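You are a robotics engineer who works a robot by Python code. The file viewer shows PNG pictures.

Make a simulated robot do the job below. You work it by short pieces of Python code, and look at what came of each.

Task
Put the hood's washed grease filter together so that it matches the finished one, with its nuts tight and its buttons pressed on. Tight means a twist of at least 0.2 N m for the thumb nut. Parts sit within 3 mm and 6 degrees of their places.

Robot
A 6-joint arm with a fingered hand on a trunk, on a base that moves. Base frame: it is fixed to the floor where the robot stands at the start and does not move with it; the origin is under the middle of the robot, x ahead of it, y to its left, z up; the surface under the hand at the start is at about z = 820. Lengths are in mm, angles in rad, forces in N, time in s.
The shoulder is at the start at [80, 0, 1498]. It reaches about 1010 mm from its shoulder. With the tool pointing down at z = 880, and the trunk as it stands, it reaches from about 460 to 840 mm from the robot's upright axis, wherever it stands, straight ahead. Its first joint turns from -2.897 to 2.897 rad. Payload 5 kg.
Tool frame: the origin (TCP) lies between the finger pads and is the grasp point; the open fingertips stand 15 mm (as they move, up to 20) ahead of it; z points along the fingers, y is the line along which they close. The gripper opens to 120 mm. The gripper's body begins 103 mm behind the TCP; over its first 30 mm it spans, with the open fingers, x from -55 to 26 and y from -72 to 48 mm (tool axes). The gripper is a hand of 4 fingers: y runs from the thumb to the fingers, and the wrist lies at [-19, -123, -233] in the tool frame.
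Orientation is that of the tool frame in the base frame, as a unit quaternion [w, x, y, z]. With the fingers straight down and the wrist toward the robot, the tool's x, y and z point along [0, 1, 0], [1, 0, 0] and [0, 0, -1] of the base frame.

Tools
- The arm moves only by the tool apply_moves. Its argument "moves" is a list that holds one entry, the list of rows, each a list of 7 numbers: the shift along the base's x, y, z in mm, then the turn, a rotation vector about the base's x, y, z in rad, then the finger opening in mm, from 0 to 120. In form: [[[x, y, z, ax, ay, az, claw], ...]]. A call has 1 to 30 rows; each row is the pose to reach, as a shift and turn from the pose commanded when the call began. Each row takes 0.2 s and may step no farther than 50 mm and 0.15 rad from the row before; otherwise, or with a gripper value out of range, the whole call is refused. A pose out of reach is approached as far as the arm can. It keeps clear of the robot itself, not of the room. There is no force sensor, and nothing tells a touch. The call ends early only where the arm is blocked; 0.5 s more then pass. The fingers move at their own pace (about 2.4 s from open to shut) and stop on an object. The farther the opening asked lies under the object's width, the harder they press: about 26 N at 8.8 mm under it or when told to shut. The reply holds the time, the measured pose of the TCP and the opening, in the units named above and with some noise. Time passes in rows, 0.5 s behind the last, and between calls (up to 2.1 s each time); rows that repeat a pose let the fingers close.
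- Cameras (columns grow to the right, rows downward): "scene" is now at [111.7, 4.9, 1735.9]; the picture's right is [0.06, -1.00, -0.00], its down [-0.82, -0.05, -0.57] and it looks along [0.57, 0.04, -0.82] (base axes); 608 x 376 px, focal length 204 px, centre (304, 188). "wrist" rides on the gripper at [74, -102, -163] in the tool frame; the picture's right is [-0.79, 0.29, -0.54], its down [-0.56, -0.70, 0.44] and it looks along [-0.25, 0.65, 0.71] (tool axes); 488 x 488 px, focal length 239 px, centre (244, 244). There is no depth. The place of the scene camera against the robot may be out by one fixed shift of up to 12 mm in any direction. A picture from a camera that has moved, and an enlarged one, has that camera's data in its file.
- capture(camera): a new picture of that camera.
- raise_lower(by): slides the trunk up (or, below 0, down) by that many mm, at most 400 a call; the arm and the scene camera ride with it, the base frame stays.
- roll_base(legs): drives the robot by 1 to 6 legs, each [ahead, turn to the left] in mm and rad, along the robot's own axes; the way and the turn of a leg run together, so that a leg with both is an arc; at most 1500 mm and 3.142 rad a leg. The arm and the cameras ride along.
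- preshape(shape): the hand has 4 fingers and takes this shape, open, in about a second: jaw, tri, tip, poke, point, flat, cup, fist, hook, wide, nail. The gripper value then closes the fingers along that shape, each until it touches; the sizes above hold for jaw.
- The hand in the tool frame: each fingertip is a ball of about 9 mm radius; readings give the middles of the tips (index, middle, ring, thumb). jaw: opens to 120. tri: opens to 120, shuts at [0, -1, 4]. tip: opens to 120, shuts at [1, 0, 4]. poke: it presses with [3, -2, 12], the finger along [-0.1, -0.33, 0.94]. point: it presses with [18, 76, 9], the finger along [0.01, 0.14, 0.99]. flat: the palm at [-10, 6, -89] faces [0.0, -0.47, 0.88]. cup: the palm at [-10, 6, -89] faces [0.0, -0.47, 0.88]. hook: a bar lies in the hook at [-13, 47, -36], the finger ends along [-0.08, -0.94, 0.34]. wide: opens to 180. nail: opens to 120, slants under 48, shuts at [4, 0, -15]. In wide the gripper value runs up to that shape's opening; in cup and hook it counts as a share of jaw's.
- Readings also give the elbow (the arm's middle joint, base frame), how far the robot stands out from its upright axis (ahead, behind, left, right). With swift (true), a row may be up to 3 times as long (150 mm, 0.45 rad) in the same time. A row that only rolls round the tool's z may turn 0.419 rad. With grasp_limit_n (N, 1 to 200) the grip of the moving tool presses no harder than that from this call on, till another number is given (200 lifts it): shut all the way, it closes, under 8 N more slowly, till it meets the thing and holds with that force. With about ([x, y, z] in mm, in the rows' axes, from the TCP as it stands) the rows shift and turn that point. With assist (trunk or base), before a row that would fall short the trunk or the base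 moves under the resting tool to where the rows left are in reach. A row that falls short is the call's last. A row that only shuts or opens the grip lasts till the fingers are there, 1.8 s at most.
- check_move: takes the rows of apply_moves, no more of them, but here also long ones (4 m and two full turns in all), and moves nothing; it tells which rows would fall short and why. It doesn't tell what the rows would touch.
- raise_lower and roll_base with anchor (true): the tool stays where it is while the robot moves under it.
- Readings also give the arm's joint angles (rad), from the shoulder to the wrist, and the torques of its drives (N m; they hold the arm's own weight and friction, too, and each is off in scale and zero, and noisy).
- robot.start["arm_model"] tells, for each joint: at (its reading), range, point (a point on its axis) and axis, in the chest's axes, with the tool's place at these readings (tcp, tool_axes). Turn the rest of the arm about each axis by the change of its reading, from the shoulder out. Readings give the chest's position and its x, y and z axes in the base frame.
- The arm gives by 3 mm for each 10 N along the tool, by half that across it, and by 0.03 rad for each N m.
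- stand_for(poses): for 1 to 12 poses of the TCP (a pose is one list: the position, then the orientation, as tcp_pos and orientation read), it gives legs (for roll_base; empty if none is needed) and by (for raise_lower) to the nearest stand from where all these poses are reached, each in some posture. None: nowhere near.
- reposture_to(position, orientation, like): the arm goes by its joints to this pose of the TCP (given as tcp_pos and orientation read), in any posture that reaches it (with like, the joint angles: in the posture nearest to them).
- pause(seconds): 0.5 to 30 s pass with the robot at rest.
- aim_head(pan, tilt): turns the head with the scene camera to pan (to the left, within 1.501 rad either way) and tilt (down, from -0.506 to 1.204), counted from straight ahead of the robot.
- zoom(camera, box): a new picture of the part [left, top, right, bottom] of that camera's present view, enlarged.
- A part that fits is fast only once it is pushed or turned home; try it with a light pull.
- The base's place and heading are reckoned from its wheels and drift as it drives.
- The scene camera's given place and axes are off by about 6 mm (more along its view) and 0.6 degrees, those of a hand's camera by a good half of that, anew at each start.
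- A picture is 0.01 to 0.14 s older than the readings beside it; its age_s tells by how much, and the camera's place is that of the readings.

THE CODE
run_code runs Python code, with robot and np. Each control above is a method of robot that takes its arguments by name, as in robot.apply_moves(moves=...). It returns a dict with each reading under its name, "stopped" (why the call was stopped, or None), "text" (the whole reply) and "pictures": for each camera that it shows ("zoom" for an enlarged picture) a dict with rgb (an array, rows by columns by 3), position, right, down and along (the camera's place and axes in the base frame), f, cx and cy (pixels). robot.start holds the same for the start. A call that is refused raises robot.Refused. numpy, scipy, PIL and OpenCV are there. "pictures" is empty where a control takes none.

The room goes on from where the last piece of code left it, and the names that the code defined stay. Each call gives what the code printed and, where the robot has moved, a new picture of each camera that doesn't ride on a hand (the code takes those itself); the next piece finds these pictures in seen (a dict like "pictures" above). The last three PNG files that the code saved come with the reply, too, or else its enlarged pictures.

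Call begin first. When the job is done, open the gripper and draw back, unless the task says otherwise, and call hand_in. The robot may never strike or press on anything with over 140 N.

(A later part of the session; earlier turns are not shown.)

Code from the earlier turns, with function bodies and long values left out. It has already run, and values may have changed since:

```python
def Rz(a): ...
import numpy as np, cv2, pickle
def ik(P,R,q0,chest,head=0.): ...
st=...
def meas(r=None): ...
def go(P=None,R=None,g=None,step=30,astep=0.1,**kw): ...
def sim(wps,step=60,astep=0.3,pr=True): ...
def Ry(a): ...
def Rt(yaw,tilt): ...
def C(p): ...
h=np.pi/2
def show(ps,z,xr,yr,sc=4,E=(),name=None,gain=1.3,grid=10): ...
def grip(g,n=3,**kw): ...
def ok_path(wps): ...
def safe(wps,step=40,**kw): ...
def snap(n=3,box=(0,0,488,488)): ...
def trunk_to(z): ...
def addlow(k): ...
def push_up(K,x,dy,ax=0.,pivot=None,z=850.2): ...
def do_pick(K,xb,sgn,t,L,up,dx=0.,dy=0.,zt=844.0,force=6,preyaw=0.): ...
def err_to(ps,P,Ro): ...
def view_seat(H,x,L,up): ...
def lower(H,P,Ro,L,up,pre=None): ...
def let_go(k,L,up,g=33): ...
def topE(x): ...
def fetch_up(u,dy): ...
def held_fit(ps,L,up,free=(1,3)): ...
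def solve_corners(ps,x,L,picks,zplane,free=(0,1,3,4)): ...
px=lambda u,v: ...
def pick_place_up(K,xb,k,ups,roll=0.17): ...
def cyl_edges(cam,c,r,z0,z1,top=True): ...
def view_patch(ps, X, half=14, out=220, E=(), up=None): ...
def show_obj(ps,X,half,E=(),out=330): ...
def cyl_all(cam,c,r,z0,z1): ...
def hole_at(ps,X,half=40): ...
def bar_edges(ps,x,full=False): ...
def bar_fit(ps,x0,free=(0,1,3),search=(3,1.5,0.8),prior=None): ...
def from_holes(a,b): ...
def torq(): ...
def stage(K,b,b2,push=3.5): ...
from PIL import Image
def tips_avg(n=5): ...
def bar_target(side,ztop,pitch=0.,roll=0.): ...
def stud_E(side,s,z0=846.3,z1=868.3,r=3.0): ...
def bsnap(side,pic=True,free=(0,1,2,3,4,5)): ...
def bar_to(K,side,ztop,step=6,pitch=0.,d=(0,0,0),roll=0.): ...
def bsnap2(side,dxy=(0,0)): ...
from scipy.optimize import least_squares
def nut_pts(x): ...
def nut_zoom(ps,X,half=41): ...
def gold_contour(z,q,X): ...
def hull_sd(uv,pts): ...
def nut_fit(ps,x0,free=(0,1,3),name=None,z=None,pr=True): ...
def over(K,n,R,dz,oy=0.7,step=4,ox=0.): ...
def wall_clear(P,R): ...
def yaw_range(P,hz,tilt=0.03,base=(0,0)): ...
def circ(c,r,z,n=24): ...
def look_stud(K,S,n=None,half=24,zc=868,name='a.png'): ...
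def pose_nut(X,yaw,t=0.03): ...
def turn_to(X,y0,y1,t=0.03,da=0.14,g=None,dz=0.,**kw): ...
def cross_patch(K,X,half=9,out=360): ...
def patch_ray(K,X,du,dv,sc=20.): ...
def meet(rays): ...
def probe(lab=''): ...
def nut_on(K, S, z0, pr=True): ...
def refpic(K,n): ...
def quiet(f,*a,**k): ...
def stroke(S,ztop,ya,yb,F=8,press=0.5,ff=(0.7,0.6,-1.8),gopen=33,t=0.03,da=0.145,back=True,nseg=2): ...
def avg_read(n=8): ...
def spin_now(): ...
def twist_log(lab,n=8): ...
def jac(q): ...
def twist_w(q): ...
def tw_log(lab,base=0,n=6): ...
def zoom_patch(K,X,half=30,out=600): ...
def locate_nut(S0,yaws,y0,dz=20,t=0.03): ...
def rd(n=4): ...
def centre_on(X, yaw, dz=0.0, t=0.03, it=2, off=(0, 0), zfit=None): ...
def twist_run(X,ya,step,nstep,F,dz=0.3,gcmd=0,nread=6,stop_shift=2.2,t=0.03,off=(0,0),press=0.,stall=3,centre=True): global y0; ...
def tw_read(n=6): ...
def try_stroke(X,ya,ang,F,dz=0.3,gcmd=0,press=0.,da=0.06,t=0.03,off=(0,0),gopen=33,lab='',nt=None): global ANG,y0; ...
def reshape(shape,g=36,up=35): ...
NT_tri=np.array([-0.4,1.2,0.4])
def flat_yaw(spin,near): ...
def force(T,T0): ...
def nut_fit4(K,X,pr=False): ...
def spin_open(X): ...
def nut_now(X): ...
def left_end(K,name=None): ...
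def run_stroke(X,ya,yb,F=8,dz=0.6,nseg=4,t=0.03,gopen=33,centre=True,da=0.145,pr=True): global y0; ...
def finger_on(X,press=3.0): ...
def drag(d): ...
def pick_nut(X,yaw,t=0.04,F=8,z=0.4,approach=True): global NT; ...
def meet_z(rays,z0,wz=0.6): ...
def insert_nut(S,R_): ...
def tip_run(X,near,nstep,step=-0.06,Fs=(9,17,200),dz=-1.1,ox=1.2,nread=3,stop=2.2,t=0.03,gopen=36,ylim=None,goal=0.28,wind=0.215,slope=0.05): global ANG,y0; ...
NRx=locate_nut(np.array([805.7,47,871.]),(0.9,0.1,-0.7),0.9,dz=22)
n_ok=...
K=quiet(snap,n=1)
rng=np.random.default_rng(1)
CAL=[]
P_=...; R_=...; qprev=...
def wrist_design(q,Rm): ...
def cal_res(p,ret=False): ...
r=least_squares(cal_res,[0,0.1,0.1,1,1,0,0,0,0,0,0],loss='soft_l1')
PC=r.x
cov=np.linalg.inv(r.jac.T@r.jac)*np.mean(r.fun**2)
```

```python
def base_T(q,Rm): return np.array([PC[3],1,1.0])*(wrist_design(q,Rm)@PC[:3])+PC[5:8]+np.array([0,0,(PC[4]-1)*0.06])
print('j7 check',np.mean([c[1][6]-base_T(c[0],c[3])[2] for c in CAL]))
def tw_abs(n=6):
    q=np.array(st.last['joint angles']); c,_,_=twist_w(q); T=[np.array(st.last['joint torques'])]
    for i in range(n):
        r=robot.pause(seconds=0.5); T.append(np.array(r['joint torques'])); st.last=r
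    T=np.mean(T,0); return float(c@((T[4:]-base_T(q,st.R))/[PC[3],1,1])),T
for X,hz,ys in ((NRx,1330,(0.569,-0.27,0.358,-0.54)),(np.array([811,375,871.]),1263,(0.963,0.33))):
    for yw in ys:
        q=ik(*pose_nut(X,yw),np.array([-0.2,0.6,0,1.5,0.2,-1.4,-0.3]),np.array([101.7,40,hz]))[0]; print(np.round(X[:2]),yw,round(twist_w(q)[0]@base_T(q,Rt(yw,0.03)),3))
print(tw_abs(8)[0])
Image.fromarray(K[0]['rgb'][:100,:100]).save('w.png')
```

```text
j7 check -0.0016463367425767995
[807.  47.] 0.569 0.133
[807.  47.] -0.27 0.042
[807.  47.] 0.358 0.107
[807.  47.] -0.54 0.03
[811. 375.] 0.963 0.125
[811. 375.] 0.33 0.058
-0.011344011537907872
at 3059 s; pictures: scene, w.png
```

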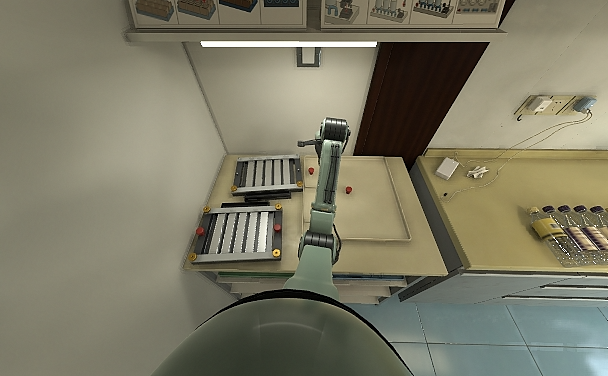

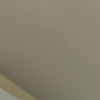

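```python
TT=0.07
SFR=NRx+Rz(0.0712)@[195.2,0,0]; SFR[2]=868.2; SFL=NRx+Rz(0.0712)@[195.2,291.1,0]; SFL[2]=868.2; print(SFR,SFL)
SPH=[((74,-102,-163),28),((-19,-123,-233),55),((-19,-90,-180),50),((-55,48,-103),2),((26,48,-103),2),((-55,-72,-110),3),((26,-72,-110),3),((16,37,-45),13),((-11,37,-45),13),((-38,37,-65),13),((11,27,4),12),((-11,27,4),12),((0,-29,3),14),((0,-55,-50),20)]
for S in (SFR,SFL):
    print({hz:yaw_range(S+[0,0,6],hz,tilt=TT) for hz in (1100,1150,1200,1260)})
    print([(round(y,1),round(wall_clear(S+[0,0,6],Rt(y,TT)))) for y in np.arange(-1.2,1.21,0.2)])
safe([(np.array([871,-83,930.]),Rt(0,TT),None)],step=30)
r=robot.preshape(shape='tri'); st.g=120; st.last=r; quiet(grip,32)
K=snap(); show(K,841.6,(820,1030),(-190,40),sc=3,name='a.png',grid=20)
```

```text
[1001.458   60.413  868.2  ] [980.749 350.775 868.2  ]
{1100: [(-1.1, 0.3)], 1150: [(-1.1, 0.3)], 1200: [(-1.1, 0.3)], 1260: [(-1.0, 0.3)]}
[(np.float64(-1.2), 22), (np.float64(-1.0), 23), (np.float64(-0.8), 19), (np.float64(-0.6), 17), (np.float64(-0.4), 17), (np.float64(-0.2), 18), (np.float64(-0.0), 20), (np.float64(0.2), 13), (np.float64(0.4), 6), (np.float64(0.6), 1), (np.float64(0.8), -1), (np.float64(1.0), 0), (np.float64(1.2), 4)]
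{1100: [(0.1, 0.9)], 1150: [(0.1, 0.8)], 1200: [(0.1, 0.8)], 1260: [(0.1, 0.6)]}
[(np.float64(-1.2), -57), (np.float64(-1.0), -48), (np.float64(-0.8), -47), (np.float64(-0.6), -40), (np.float64(-0.4), -30), (np.float64(-0.2), -15), (np.float64(-0.0), 4), (np.float64(0.2), 26), (np.float64(0.4), 35), (np.float64(0.6), 31), (np.float64(0.8), 29), (np.float64(1.0), 30), (np.float64(1.2), 34)]
tool [869.9 -85.5 932.7] cmd-tool [ 1.1  2.5 -2.7] rot [-0.002 -0.001  0.006] gap 33.6
at 3064 s; pictures: scene, a.png
```

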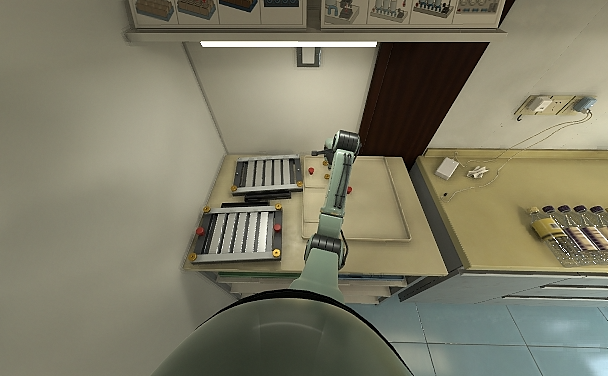

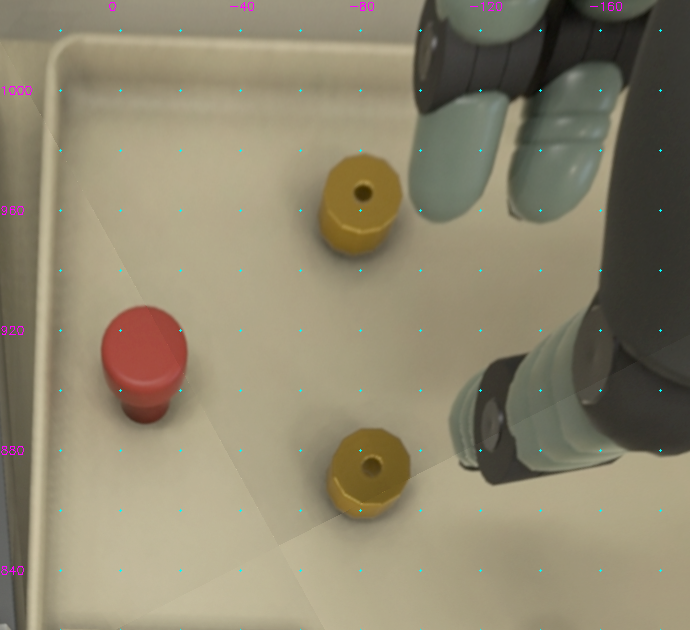

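```python
quiet(grip,29)
nt=pick_nut((874.4,-84,841.6),0.0,t=TT,z=0.2)
```

```text
nut [873.97 -85.49 841.6 ] [0.271 0.    0.   ] inl 137 / 249
nut [873.01 -84.16 841.6 ] [0.265 0.    0.   ] inl 160 / 257
tool [872.6 -83.3 843.4] cmd-tool [ 1.8 -0.3 -3.1] rot [-0.001 -0.001 -0.   ] gap 27.2
nut [874.3  -83.33 841.6 ] [0.25 0.   0.  ] inl 142 / 265
before closing, nut in tool [-0.1  1.6  1.9]
nut [873.78 -83.33 841.6 ] [0.219 0.    0.   ] inl 105 / 255
nut [874.62 -84.67 881.92] [0.229 0.    0.   ] inl 117 / 252
nut [875.57 -85.13 880.46] [ 0.226 -0.026 -0.033] inl 123 / 252
held: nut in tool [-0.12  1.21  0.84] free fit [-0.59  2.06  2.37] [-0.026 -0.033]
at 3074 s; pictures: scene, a.png
```

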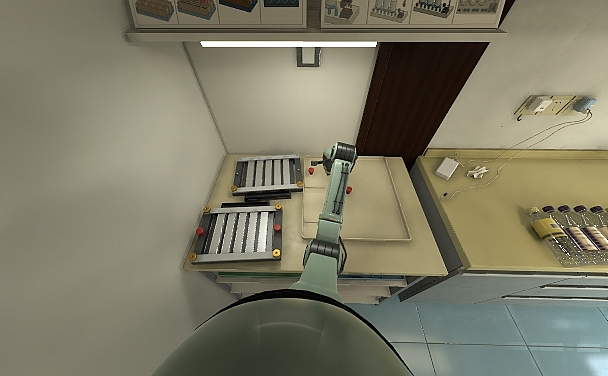

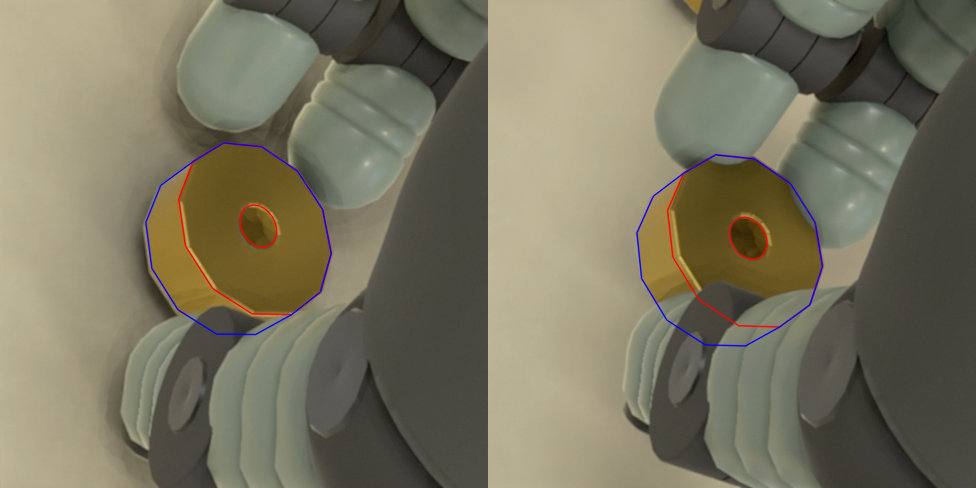

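```python
NT=np.array([-0.25,1.4,1.2])
go(st.P+[0,0,35],step=20,quiet=True)
safe([(np.array([920,40,925.]),Rt(-0.4,TT),None)],step=30); trunk_to(1200)
Sr=SFR.copy(); y0=-0.45
sim([(*pose_nut(Sr+[0,0,35],-0.45,TT),None),(*pose_nut(Sr+[0,0,35],-0.95,TT),None),(*pose_nut(Sr+[0,0,5],-0.95,TT),None)],pr=True)
go(*pose_nut(Sr+[-20,0,42],y0,TT),step=25,quiet=True); go(*pose_nut(Sr+[0,0,36],y0,TT),step=6,quiet=True); DR=[]
for yw in (-0.45,-0.95,0.0):
    turn_to(Sr+[0,0,36],y0,yw,t=TT); y0=yw; K=snap(); DR.append(K)
Image.fromarray(np.hstack([cross_patch(K,Sr) for K in DR])).save('a.png'); Image.fromarray(K[0]['rgb']).resize((976,976)).save('w.png')
```

```text
chest [101.1, 41.5, 1202.1] None
[959.  50. 916.] [-0.06  0.9   0.    1.28 -0.29 -1.52  0.42] 0.0 elb [523.  64. 979.] wr [ 824.   84. 1140.]
[1000.   61.  904.] [-0.08  1.    0.    1.02 -0.32 -1.38  0.5 ] 0.0 elb [ 543.   71. 1015.] wr [ 865.   97. 1128.]
[1000.   61.  904.] [-0.12  1.05  0.    0.91 -0.47 -1.43  0.77] 0.0 elb [ 551.   86. 1035.] wr [ 878.  126. 1129.]
[1001.   62.  904.] [-0.15  1.15  0.    0.71 -0.58 -1.47  1.06] 0.0 elb [ 564.  100. 1072.] wr [ 897.  150. 1131.]
[1001.   62.  874.] [-0.15  1.13  0.    0.67 -0.58 -1.42  1.1 ] 0.0 elb [ 561.   99. 1063.] wr [ 897.  150. 1101.]
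tool [1000.9   61.4  904.6] cmd-tool [-0.7 -0.2  0.7] rot [-0.003 -0.001 -0.006] gap 17.1
tool [1000.3   62.   904.6] cmd-tool [ 0.4 -0.3  0.7] rot [ 0.004  0.003 -0.003] gap 17.1
tool [1000.9   61.1  906.9] cmd-tool [-0.9 -0.4 -1.6] rot [-0.    -0.    -0.004] gap 17.1
at 3086 s; pictures: scene, a.png, w.png
```

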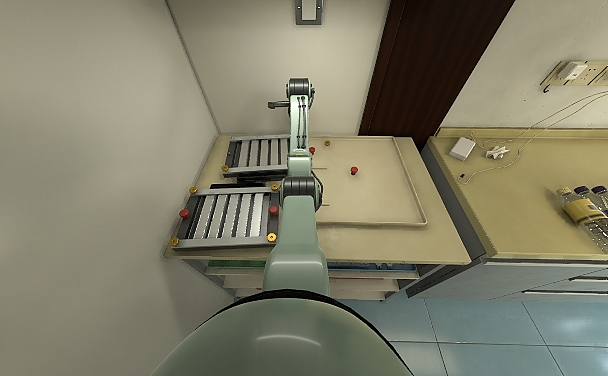

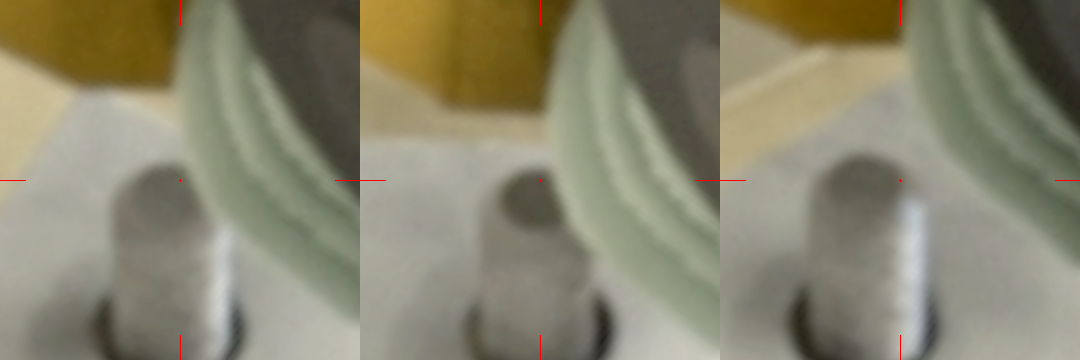

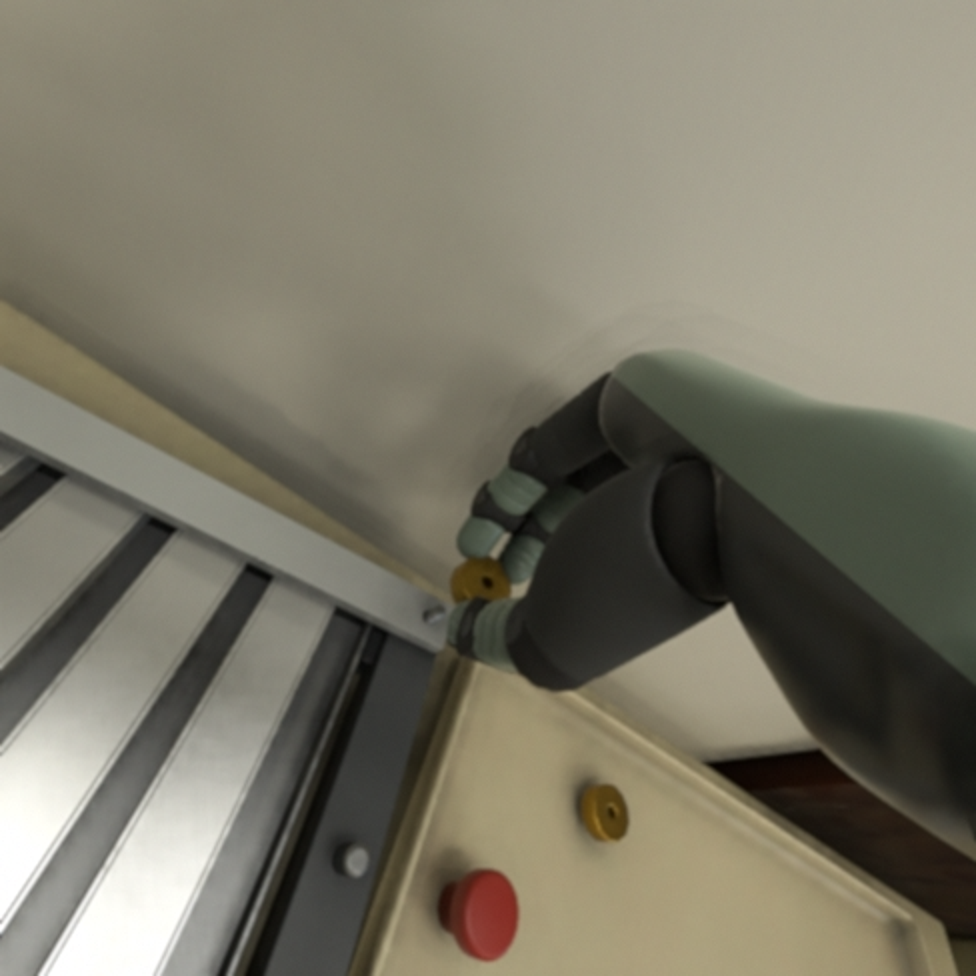

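```python
SFR,e=meet_z([patch_ray(K_,Sr,*uv) for K_,uv in zip(DR,[(-10,13),(-4,19),(-33,3)])],868.0); print(SFR,e)
for K_ in DR[-1:]:
    Pe,Re=K_[0]['tool']; n=nut_fit(K_,[*(Pe+Re@NT),0,0,0]); print('in tool',np.round(Re.T@(n[:3]-Pe),2))
hg=insert_nut(SFR,Rt(0.0,TT))
```

```text
[1001.653   61.688  868.313] [0.38, 0.13, 0.51]
nut [1002.27   60.91  905.84] [0.251 0.    0.   ] inl 100 / 252
in tool [-0.16  1.29  1.19]
offset [ 0.6  0.7 -1.6]
offset [-0.3 -0.4 -0.5]
offset [-0.2 -0.4  0. ] sag -0.3
  nut top above stud tip 15.7  push -0.2 F [ 0.5 -0.1 -0. ] xy [ 0.  -0.5]
  nut top above stud tip 13.6  push -0.1 F [-0.1 -0.   0.6] xy [0.2 0.9]
  nut top above stud tip 11.8  push -0.3 F [0.6 0.  0.2] xy [1.2 0.3]
  nut top above stud tip 10.2  push -0.7 F [ 0.9  0.3 -0.2] xy [ 0.5 -0. ]
  nut top above stud tip 9.9  push -1.7 F [ 0.6  0.2 -0.1] xy [ 0.8 -0.4]
  nut top above stud tip 6.5  push 0.4 F [1.2 0.2 0.6] xy [-1.3 -0.8]
  nut top above stud tip 6.0  push -0.4 F [ 0.3  0.5 -2.1] xy [-1.3 -0.7]
  nut top above stud tip 5.8  push -1.5 F [ 0.3  0.6 -2.6] xy [-1.2 -0.6]
  nut top above stud tip 6.4  push -3.4 F [ 0.2  0.5 -4. ] xy [-0.1 -0. ]
at 3111 s; pictures: scene, a.png
```

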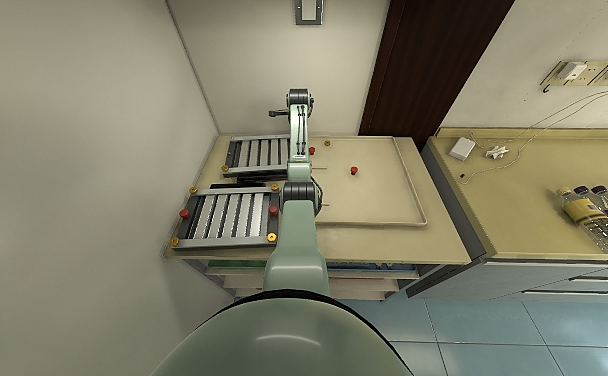

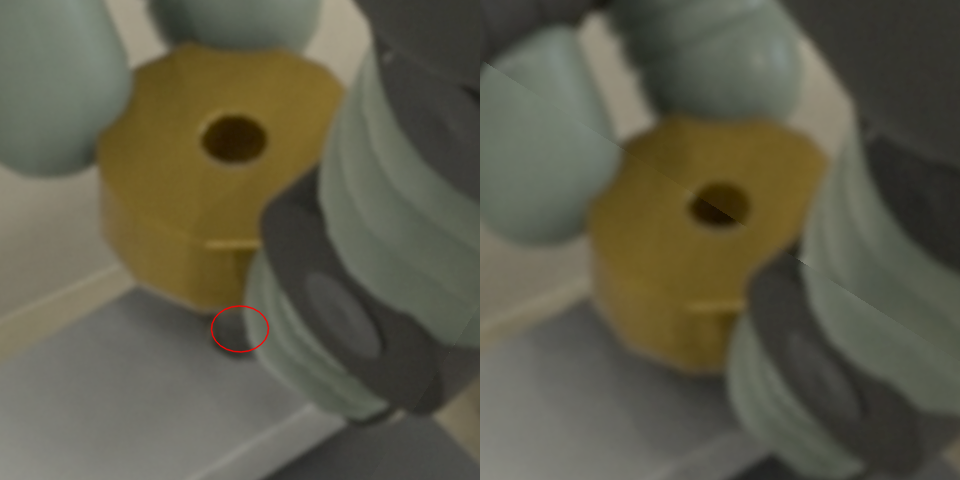

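```python
FRx=SFR+[0,0,6.2]
Xc=st.P+st.R@NT+[0,0,1.2]; s0,_,_=nut_now(FRx)
turn_to(Xc,0.0,-0.9,t=TT); y0=-0.9; s1,nt,_=nut_now(FRx); print('lag',round((s1-s0+0.9+0.12)%(np.pi/6)-0.12,2),np.round(nt,1))
quiet(grip,33); go(st.P+[0,0,1.5],quiet=True); NT=NT_tri.copy(); AR=-0.85; FRx[2]-=0.14
def run_down(X,ya,yb,A,target,nmax,t,dz=0.3,nseg=3):
    for i in range(nmax):
        if A-target<0.25: break
        ye=max(yb,ya-(A-target)-0.04)
        d=quiet(run_stroke,X,ya,ye,F=8,nseg=nseg,t=t,dz=dz); A+=d; print(round(d,2),end=' ')
        if d>0.68*(ye-ya): print('binding?'); break
    print('total',round(A,2)); return A
AR=run_down(FRx,0.05,-0.9,AR,-23.5,12,0.05)
K=quiet(snap,n=2); print(nut_fit4(K,FRx)); Image.fromarray(zoom_patch(K,FRx-[0,0,8],30,500)).save('a.png')
```

```text
lag 0.04 [-0.3  2.4  1.2]
-0.95 -0.92 -0.83 -0.93 -0.91 -0.87 -0.88 -0.92 -0.9 -0.86 -0.89 -0.94 total -11.66
(array([1001.138,   62.212,  872.653,    0.515,    0.   ,    0.   ]), array([1001.161,   62.089,  872.502,    0.515,    0.   ,    0.   ]))
at 3270 s; pictures: scene, a.png
```

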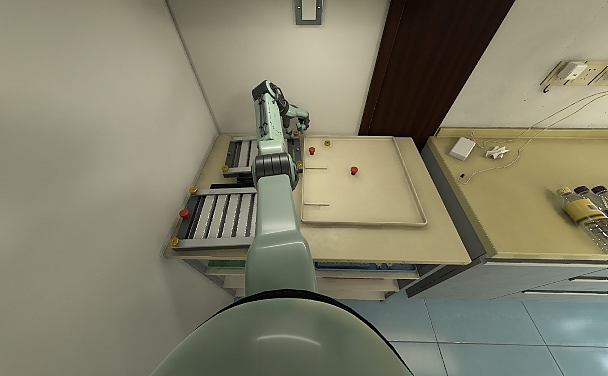

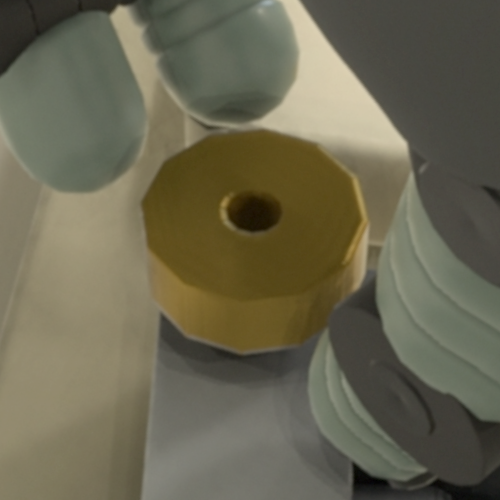

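```python
p1=zoom_patch(K,np.array([*FRx[:2],864]),30,500)
AR=run_down(FRx,0.05,-0.9,AR,-23.5,8,0.05)
K=quiet(snap,n=2); print(nut_fit4(K,FRx)); p2=zoom_patch(K,np.array([*FRx[:2],864]),30,500); Image.fromarray(np.hstack([p1,p2])).save('a.png')
```

```text
-0.91 -0.88 -0.9 -0.94 -0.86 -0.86 -0.92 -0.87 total -18.8
(array([1001.693,   62.029,  871.515,    0.15 ,    0.   ,    0.   ]), array([1001.612,   62.48 ,  872.025,    0.15 ,    0.   ,    0.   ]))
at 3372 s; pictures: scene, a.png
```

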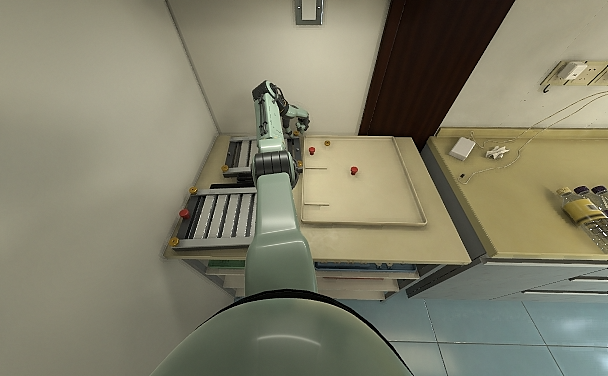

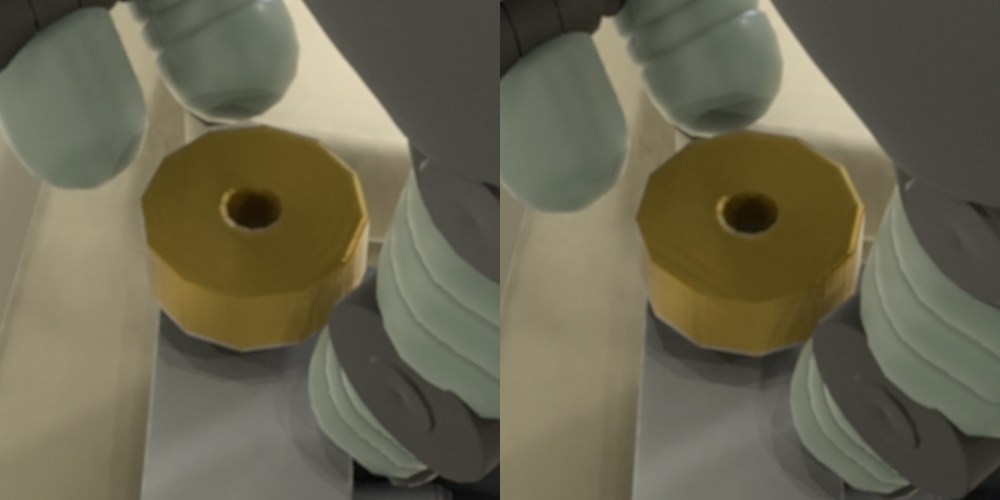

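```python
AR=run_down(FRx,0.05,-0.8,AR,-23.5,8,0.05,dz=0.6)
K=quiet(snap,n=2); p2=zoom_patch(K,np.array([*FRx[:2],864]),30,500)
go(st.P+[0,0,40],step=8,quiet=True)
go(np.array([950,150,925.]),Rt(0.1,0.07),step=25,quiet=True); go(np.array([935,290,905.]),Rt(0.3,0.07),step=25,quiet=True)
K=snap(); Image.fromarray(np.hstack([p2,zoom_patch(K,SFL-[0,0,10],25,500)])).save('a.png'); Image.fromarray(K[0]['rgb']).resize((976,976)).save('w.png')
xb=bar_fit(K,np.array([*((SFL+SFR)/2)[:2],855.6,0.0712-h,0,0]),free=(0,1,2,3),search=(3,1.5,0.8))
```

```text
-0.75 -0.87 -0.7 -0.86 -0.7 -0.85 total -23.53
tool [937.  290.4 903.6] cmd-tool [-2.  -0.4  1.4] rot [-0.002 -0.004 -0.003] gap 31.5
fit n 431 med|r| 0.08
bar [992.62 208.86 853.8 ] [-1.4945, 0.0, 0.0]
at 3454 s; pictures: scene, a.png, w.png
```

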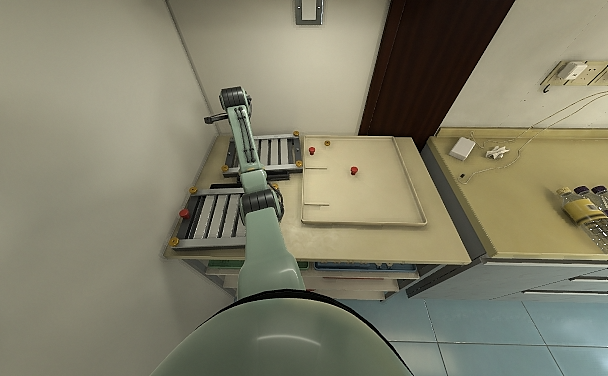

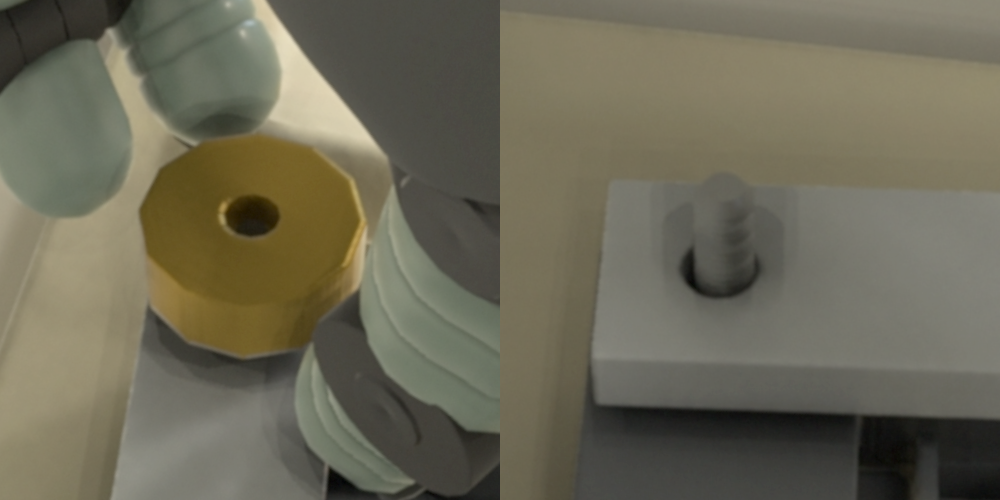

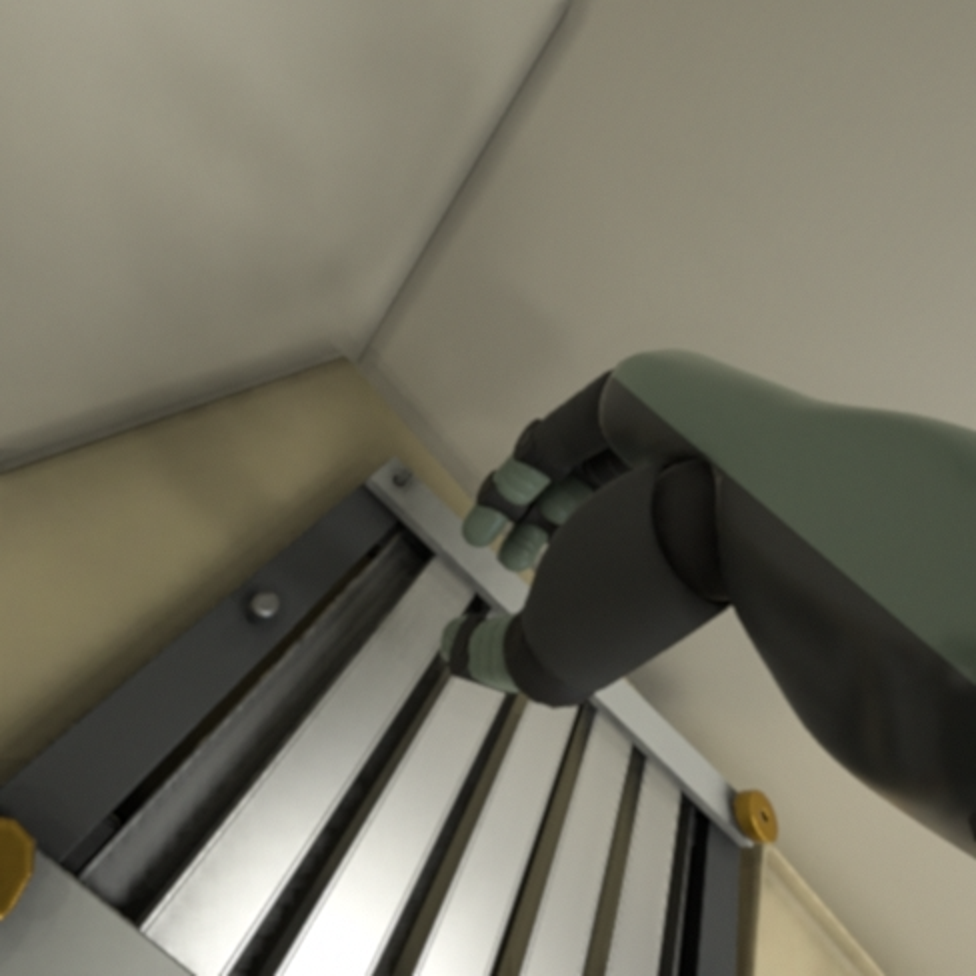

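```python
go(np.array([975,335,905.]),Rt(0.15,0.07),step=15,quiet=True)
K=snap(); a=zoom_patch(K,FRx-[0,0,10],20,600); Image.fromarray(np.hstack([a,zoom_patch(K,SFL-[0,0,8],20,600)])).save('a.png'); print(C(K[0])['position'])
```

```text
tool [977.4 336.7 903.4] cmd-tool [-2.4 -1.7  1.6] rot [ 0.002  0.002 -0.006] gap 31.5
[ 852.211  393.413 1058.287]
at 3456 s; pictures: scene, a.png
```

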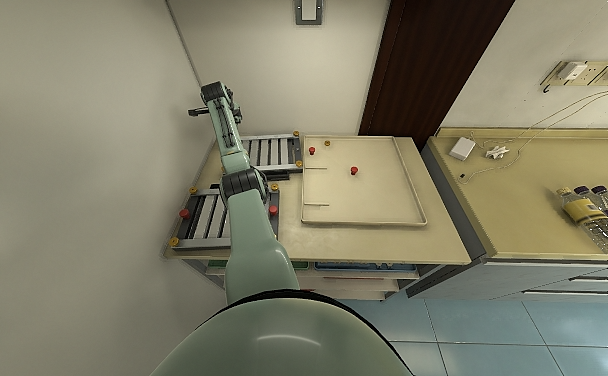

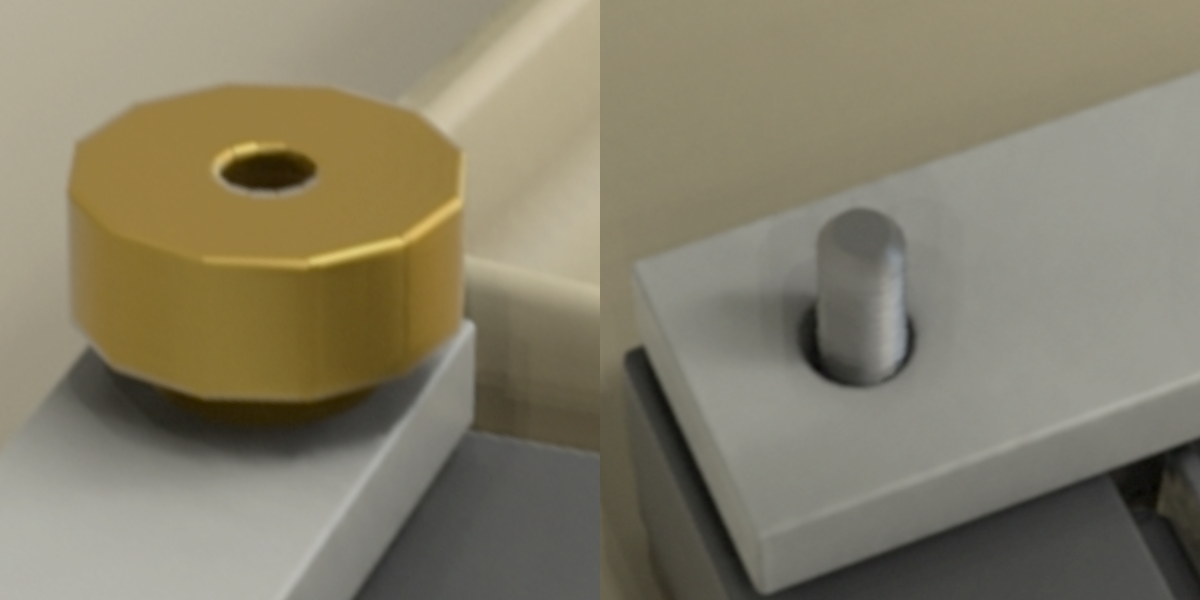

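```python
go(np.array([940,250,925.]),Rt(0.1,0.05),step=25,quiet=True)
safe([(np.array([930,60,935.]),Rt(-0.3,0.05),None),(np.array([960,-81,915.]),Rt(-0.3,0.05),None)],step=30)
quiet(grip,29); TT=0.05
nt=pick_nut((966,-81,841.6),-0.3,t=TT,z=0.6)
```

```text
nut [966.16 -82.49 841.6 ] [0.449 0.    0.   ] inl 118 / 250
nut [965.78 -82.14 841.6 ] [0.458 0.    0.   ] inl 128 / 256
tool [965.8 -81.3 842.8] cmd-tool [-3.4 -1.7  0.2] rot [-0.003 -0.001 -0.009] gap 29.2
nut [966.6  -81.06 841.6 ] [0.458 0.    0.   ] inl 127 / 269
before closing, nut in tool [0.4 0.6 1.2]
nut [964.66 -81.24 841.6 ] [0.412 0.    0.   ] inl 98 / 265
nut [964.73 -81.61 880.29] [0.416 0.    0.   ] inl 94 / 260
nut [964.37 -81.   880.89] [ 0.483 -0.055 -0.01 ] inl 131 / 260
held: nut in tool [ 0.07 -0.49  0.91] free fit [ 0.56 -0.98  0.3 ] [-0.055 -0.01 ]
at 3470 s; pictures: scene, a.png
```

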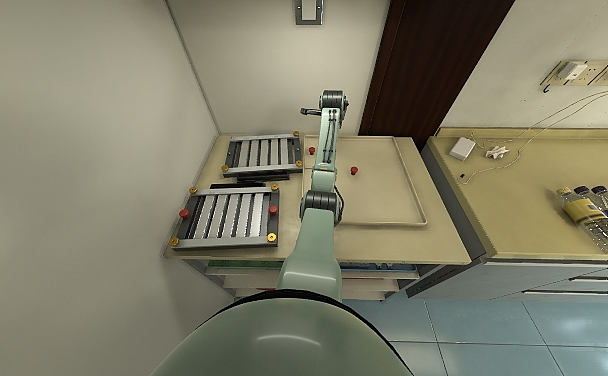

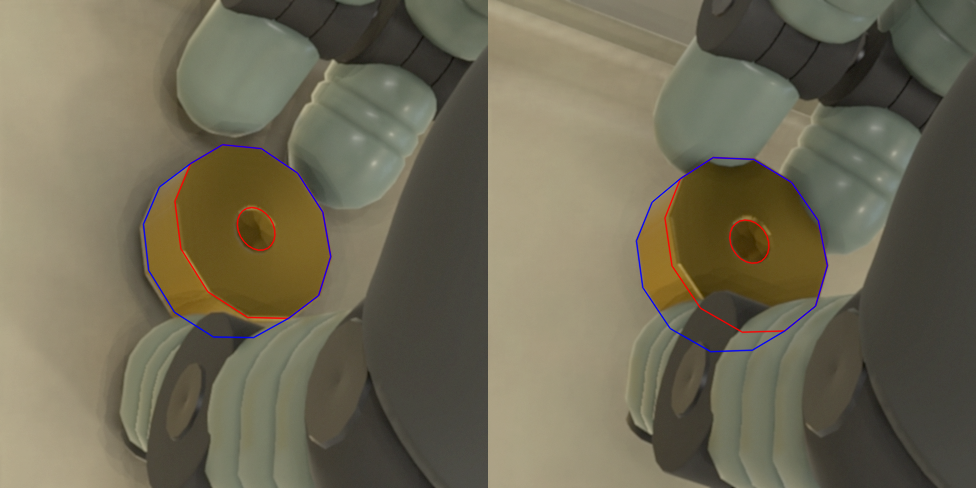

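```python
NT=np.array([0.2,-0.6,0.8])
go(st.P+[-20,0,45],step=20,quiet=True)
safe([(np.array([925,150,930.]),Rt(0.2,TT),None)],step=30); trunk_to(1160)
Sr=np.array([981.2,352.3,868.2]); y0=0.45
sim([(*pose_nut(Sr+[-20,-20,42],y0,TT),None),(*pose_nut(Sr+[0,0,35],0.8,TT),None),(*pose_nut(Sr+[0,0,5],0.8,TT),None)],pr=True)
go(*pose_nut(Sr+[-20,-25,42],y0,TT),step=25,quiet=True); go(*pose_nut(Sr+[0,0,36],y0,TT),step=6,quiet=True); DR=[]
for yw in (0.45,0.18,0.75):
    turn_to(Sr+[0,0,36],y0,yw,t=TT); y0=yw; K=snap(); DR.append(K)
Pe,Re=K[0]['tool']; n=nut_fit(K,[*(Pe+Re@NT),0,0,0]); print('in tool',np.round(Re.T@(n[:3]-Pe),2),st.last['joint angles'])
Image.fromarray(np.hstack([cross_patch(K,Sr) for K in DR])).save('a.png'); Image.fromarray(nut_fit.im).save('b.png')
```

```text
chest [100.9, 41.7, 1161.5] None
[937. 196. 924.] [-0.16  0.96  0.    1.32  0.06 -1.58 -0.09] 0.0 elb [532.  99. 959.] wr [ 812.  145. 1151.]
[945. 242. 920.] [-0.22  1.    0.    1.22  0.06 -1.52 -0.1 ] 0.0 elb [535. 120. 973.] wr [ 823.  184. 1147.]
[953. 287. 915.] [-0.27  1.05  0.    1.09  0.06 -1.45 -0.11] 0.0 elb [539. 141. 992.] wr [ 835.  222. 1143.]
[962. 332. 911.] [-0.32  1.11  0.    0.93  0.07 -1.36 -0.13] 0.0 elb [ 544.  162. 1017.] wr [ 848.  261. 1139.]
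[972. 342. 908.] [-0.3   1.19  0.    0.75  0.19 -1.28 -0.33] 0.0 elb [ 556.  158. 1047.] wr [ 872.  255. 1136.]
[982. 353. 904.] [-0.28  1.35  0.    0.39  0.32 -1.14 -0.57] 0.0 elb [ 571.  155. 1112.] wr [ 898.  251. 1133.]
[982. 353. 874.] [-0.28  1.34  0.    0.33  0.33 -1.07 -0.6 ] 0.0 elb [ 570.  155. 1107.] wr [ 898.  251. 1103.]
tool [980.  352.6 905.6] cmd-tool [ 1.8 -0.2 -0.6] rot [-0.004  0.001 -0.002] gap 17.6
tool [980.5 352.5 906.4] cmd-tool [ 1.3 -0.2 -1.4] rot [ 0.    -0.    -0.004] gap 17.6
tool [981.2 351.5 904.8] cmd-tool [0.5 1.1 0.2] rot [ 0.001  0.004 -0.005] gap 17.9
nut [980.69 351.03 903.99] [0.49 0.   0.  ] inl 83 / 259
in tool [ 0.08 -0.72  0.8 ] [-0.29, 1.295, 0.0, 0.522, 0.281, -1.189, -0.499]
at 3483 s; pictures: scene, a.png, b.png
```

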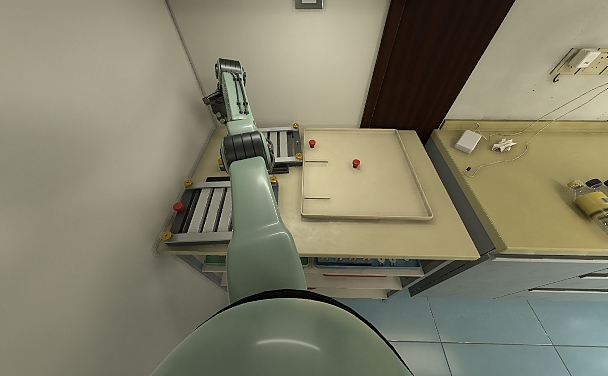

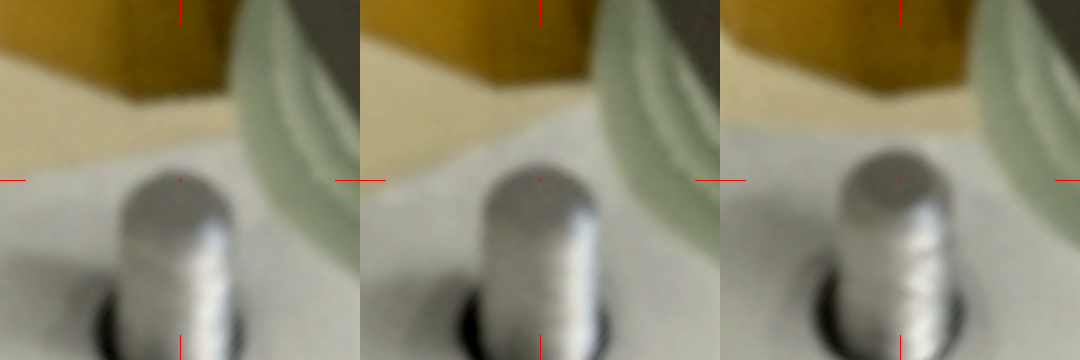

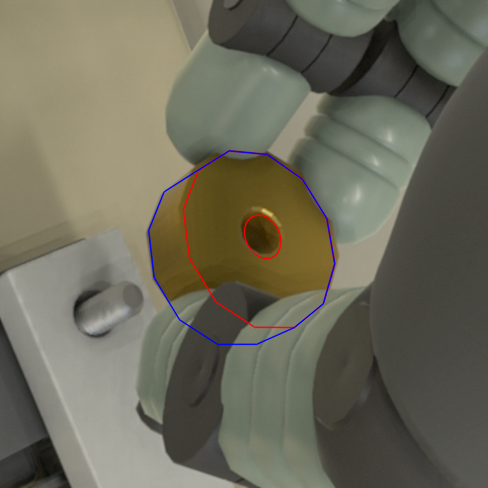

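```python
SFL,e=meet_z([patch_ray(K_,Sr,*uv) for K_,uv in zip(DR,[(-3,20),(1,14),(-3,-2)])],868.0,wz=1.5); print(SFL,e)
NT=np.array([0.2,-0.4,0.6]); turn_to(Sr+[0,0,36],y0,0.7,t=TT); y0=0.7
hg=insert_nut(SFL,Rt(0.7,TT))
```

```text
[980.705 352.517 868.   ] [0.46, 0.15, 0.61]
offset [-0.5 -1.4 -2.8]
offset [-1.   0.5 -2. ]
offset [-0.4 -1.4  0.4] sag 0.3
  nut top above stud tip 14.5  push 0.6 F [-0.  -0.1  0.5] xy [0.2 0.9]
  nut top above stud tip 13.3  push -0.3 F [ 0.8 -0.  -1.1] xy [0.7 1.2]
  nut top above stud tip 12.4  push -1.3 F [1.  0.3 0.4] xy [0.2 1.8]
  nut top above stud tip 11.3  push -2.2 F [ 2.1  0.1 -0.4] xy [0.8 1. ]
  nut top above stud tip 9.0  push -1.2 F [ 2.3 -1.2 -0. ] xy [-0.2  0.4]
  nut top above stud tip 8.4  push -1.9 F [ 3.8 -0.4 -0.2] xy [-1.2  1.2]
  nut top above stud tip 6.7  push -1.5 F [ 1.7  0.3 -1.4] xy [0.1 0.1]
  nut top above stud tip 6.4  push -2.5 F [ 1.6  0.8 -3.6] xy [0.1 0. ]
at 3508 s; pictures: scene, a.png
```

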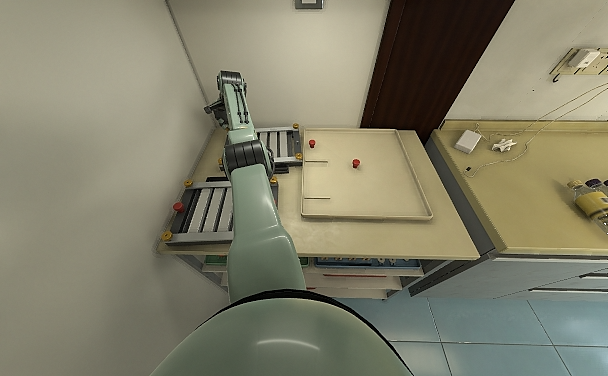

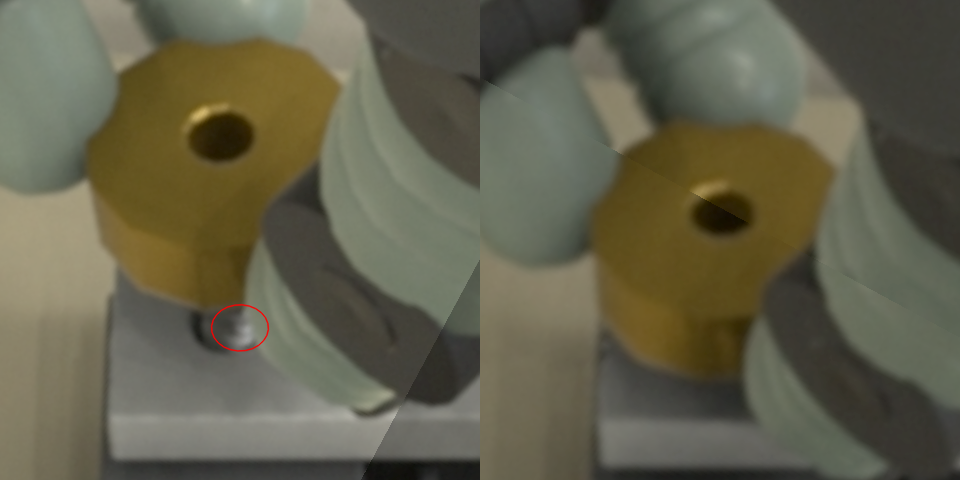

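```python
FLx=SFL+[0,0,6.4]
Xc=st.P+st.R@NT+[0,0,0.6]; s0,_,_=nut_now(FLx)
turn_to(Xc,0.7,0.12,t=TT); y0=0.12; s1,nt,_=nut_now(FLx); print('lag',round((s1-s0+0.58+0.12)%(np.pi/6)-0.12,2),np.round(nt,1))
quiet(grip,33); go(st.P+[0,0,1.5],quiet=True); NT=NT_tri.copy(); AF=-0.55; FLx[2]-=0.1
K=quiet(snap,n=2); p1=zoom_patch(K,np.array([*FLx[:2],864]),30,500)
def run_down(X,ya,yb,A,target,nmax,t,dz=0.3,nseg=3):
    for i in range(nmax):
        if A-target<0.25: break
        ye=max(yb,ya-(A-target)-0.04)
        d=quiet(run_stroke,X,ya,ye,F=8,nseg=nseg,t=t,dz=dz); A+=d; print(round(d,2),end=' ')
        if abs(d)<abs(ye-ya)-0.3: print('binding?'); break
    print('total',round(A,2)); return A
AF=run_down(FLx,0.76,0.1,AF,-24.5,18,TT,nseg=2)
K=quiet(snap,n=2); print(nut_fit4(K,FLx)); p2=zoom_patch(K,np.array([*FLx[:2],864]),30,500); Image.fromarray(np.hstack([p1,p2])).save('a.png')
```

```text
lag 0.05 [ 0.1 -0.8 -0.3]
-0.65 -0.54 -0.51 -0.56 -0.6 -0.63 -0.64 -0.64 -0.56 -0.61 -0.54 -0.64 -0.62 -0.61 -0.61 -0.5 -0.49 -0.51 total -11.01
(array([979.958, 352.887, 872.635,   0.334,   0.   ,   0.   ]), array([979.656, 353.049, 873.033,   0.334,   0.   ,   0.   ]))
at 3713 s; pictures: scene, a.png
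```

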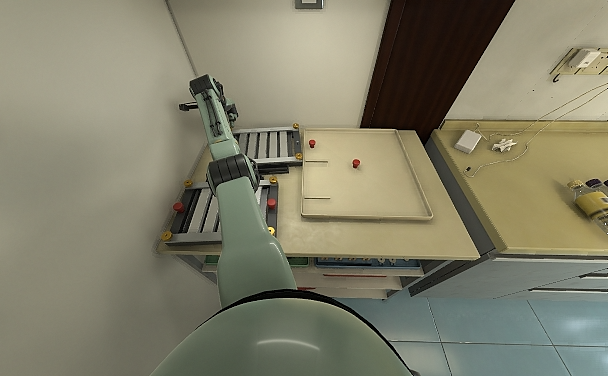

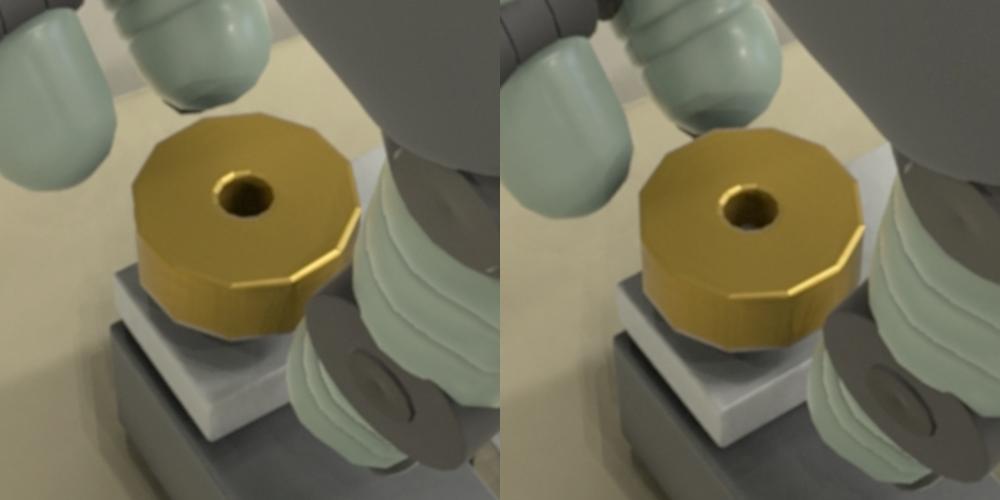

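```python
centre_on(FLx,0.1,dz=0.3,t=TT); quiet(grip,0,grasp_limit_n=6)
_,T0,_,_=rd(3); K=quiet(snap,n=2); a=zoom_patch(K,np.array([*FLx[:2],864]),30,500)
go(st.P+[0,0,4.5],step=1,quiet=True); P,T,_,_=rd(3); print(force(T,T0)); K=quiet(snap,n=2); b_=zoom_patch(K,np.array([*FLx[:2],864]),30,500)
go(st.P+[0,0,-4.5],step=1,quiet=True); quiet(grip,33)
Image.fromarray(np.hstack([a,b_])).save('a.png')
```

```text
[0.553 0.483 4.474]
at 3726 s; pictures: scene, a.png
```

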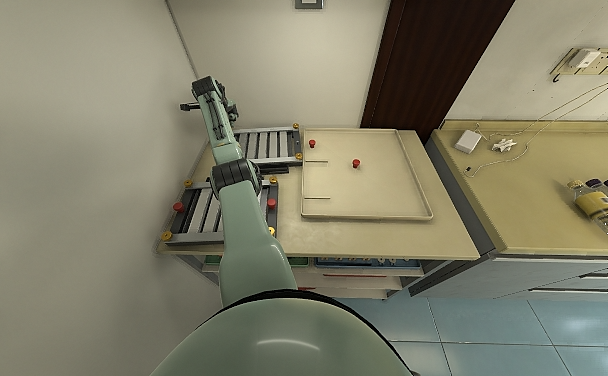

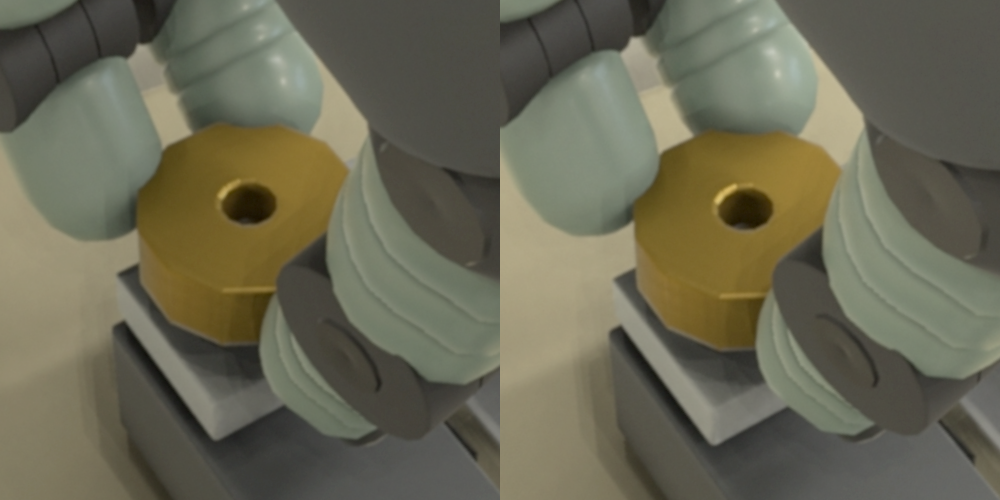

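```python
AF=run_down(FLx,0.76,0.1,AF,-25.0,26,TT,nseg=2,dz=0.5)
K=quiet(snap,n=2); print(nut_fit4(K,FLx)); p2=zoom_patch(K,np.array([*FLx[:2],864]),30,500); Image.fromarray(np.hstack([p2,zoom_patch(K,FRx-[0,0,10],20,500)])).save('a.png')
```

```text
-0.55 -0.49 -0.51 -0.53 -0.63 -0.66 -0.65 -0.6 -0.56 -0.55 -0.6 -0.58 -0.66 -0.64 -0.61 -0.54 -0.49 -0.52 -0.58 -0.5 -0.56 -0.59 -0.63 -0.62 total -24.86
(array([980.68 , 352.111, 870.43 ,   0.472,   0.   ,   0.   ]), array([980.009, 352.493, 871.29 ,   0.472,   0.   ,   0.   ]))
at 3984 s; pictures: scene, a.png
```

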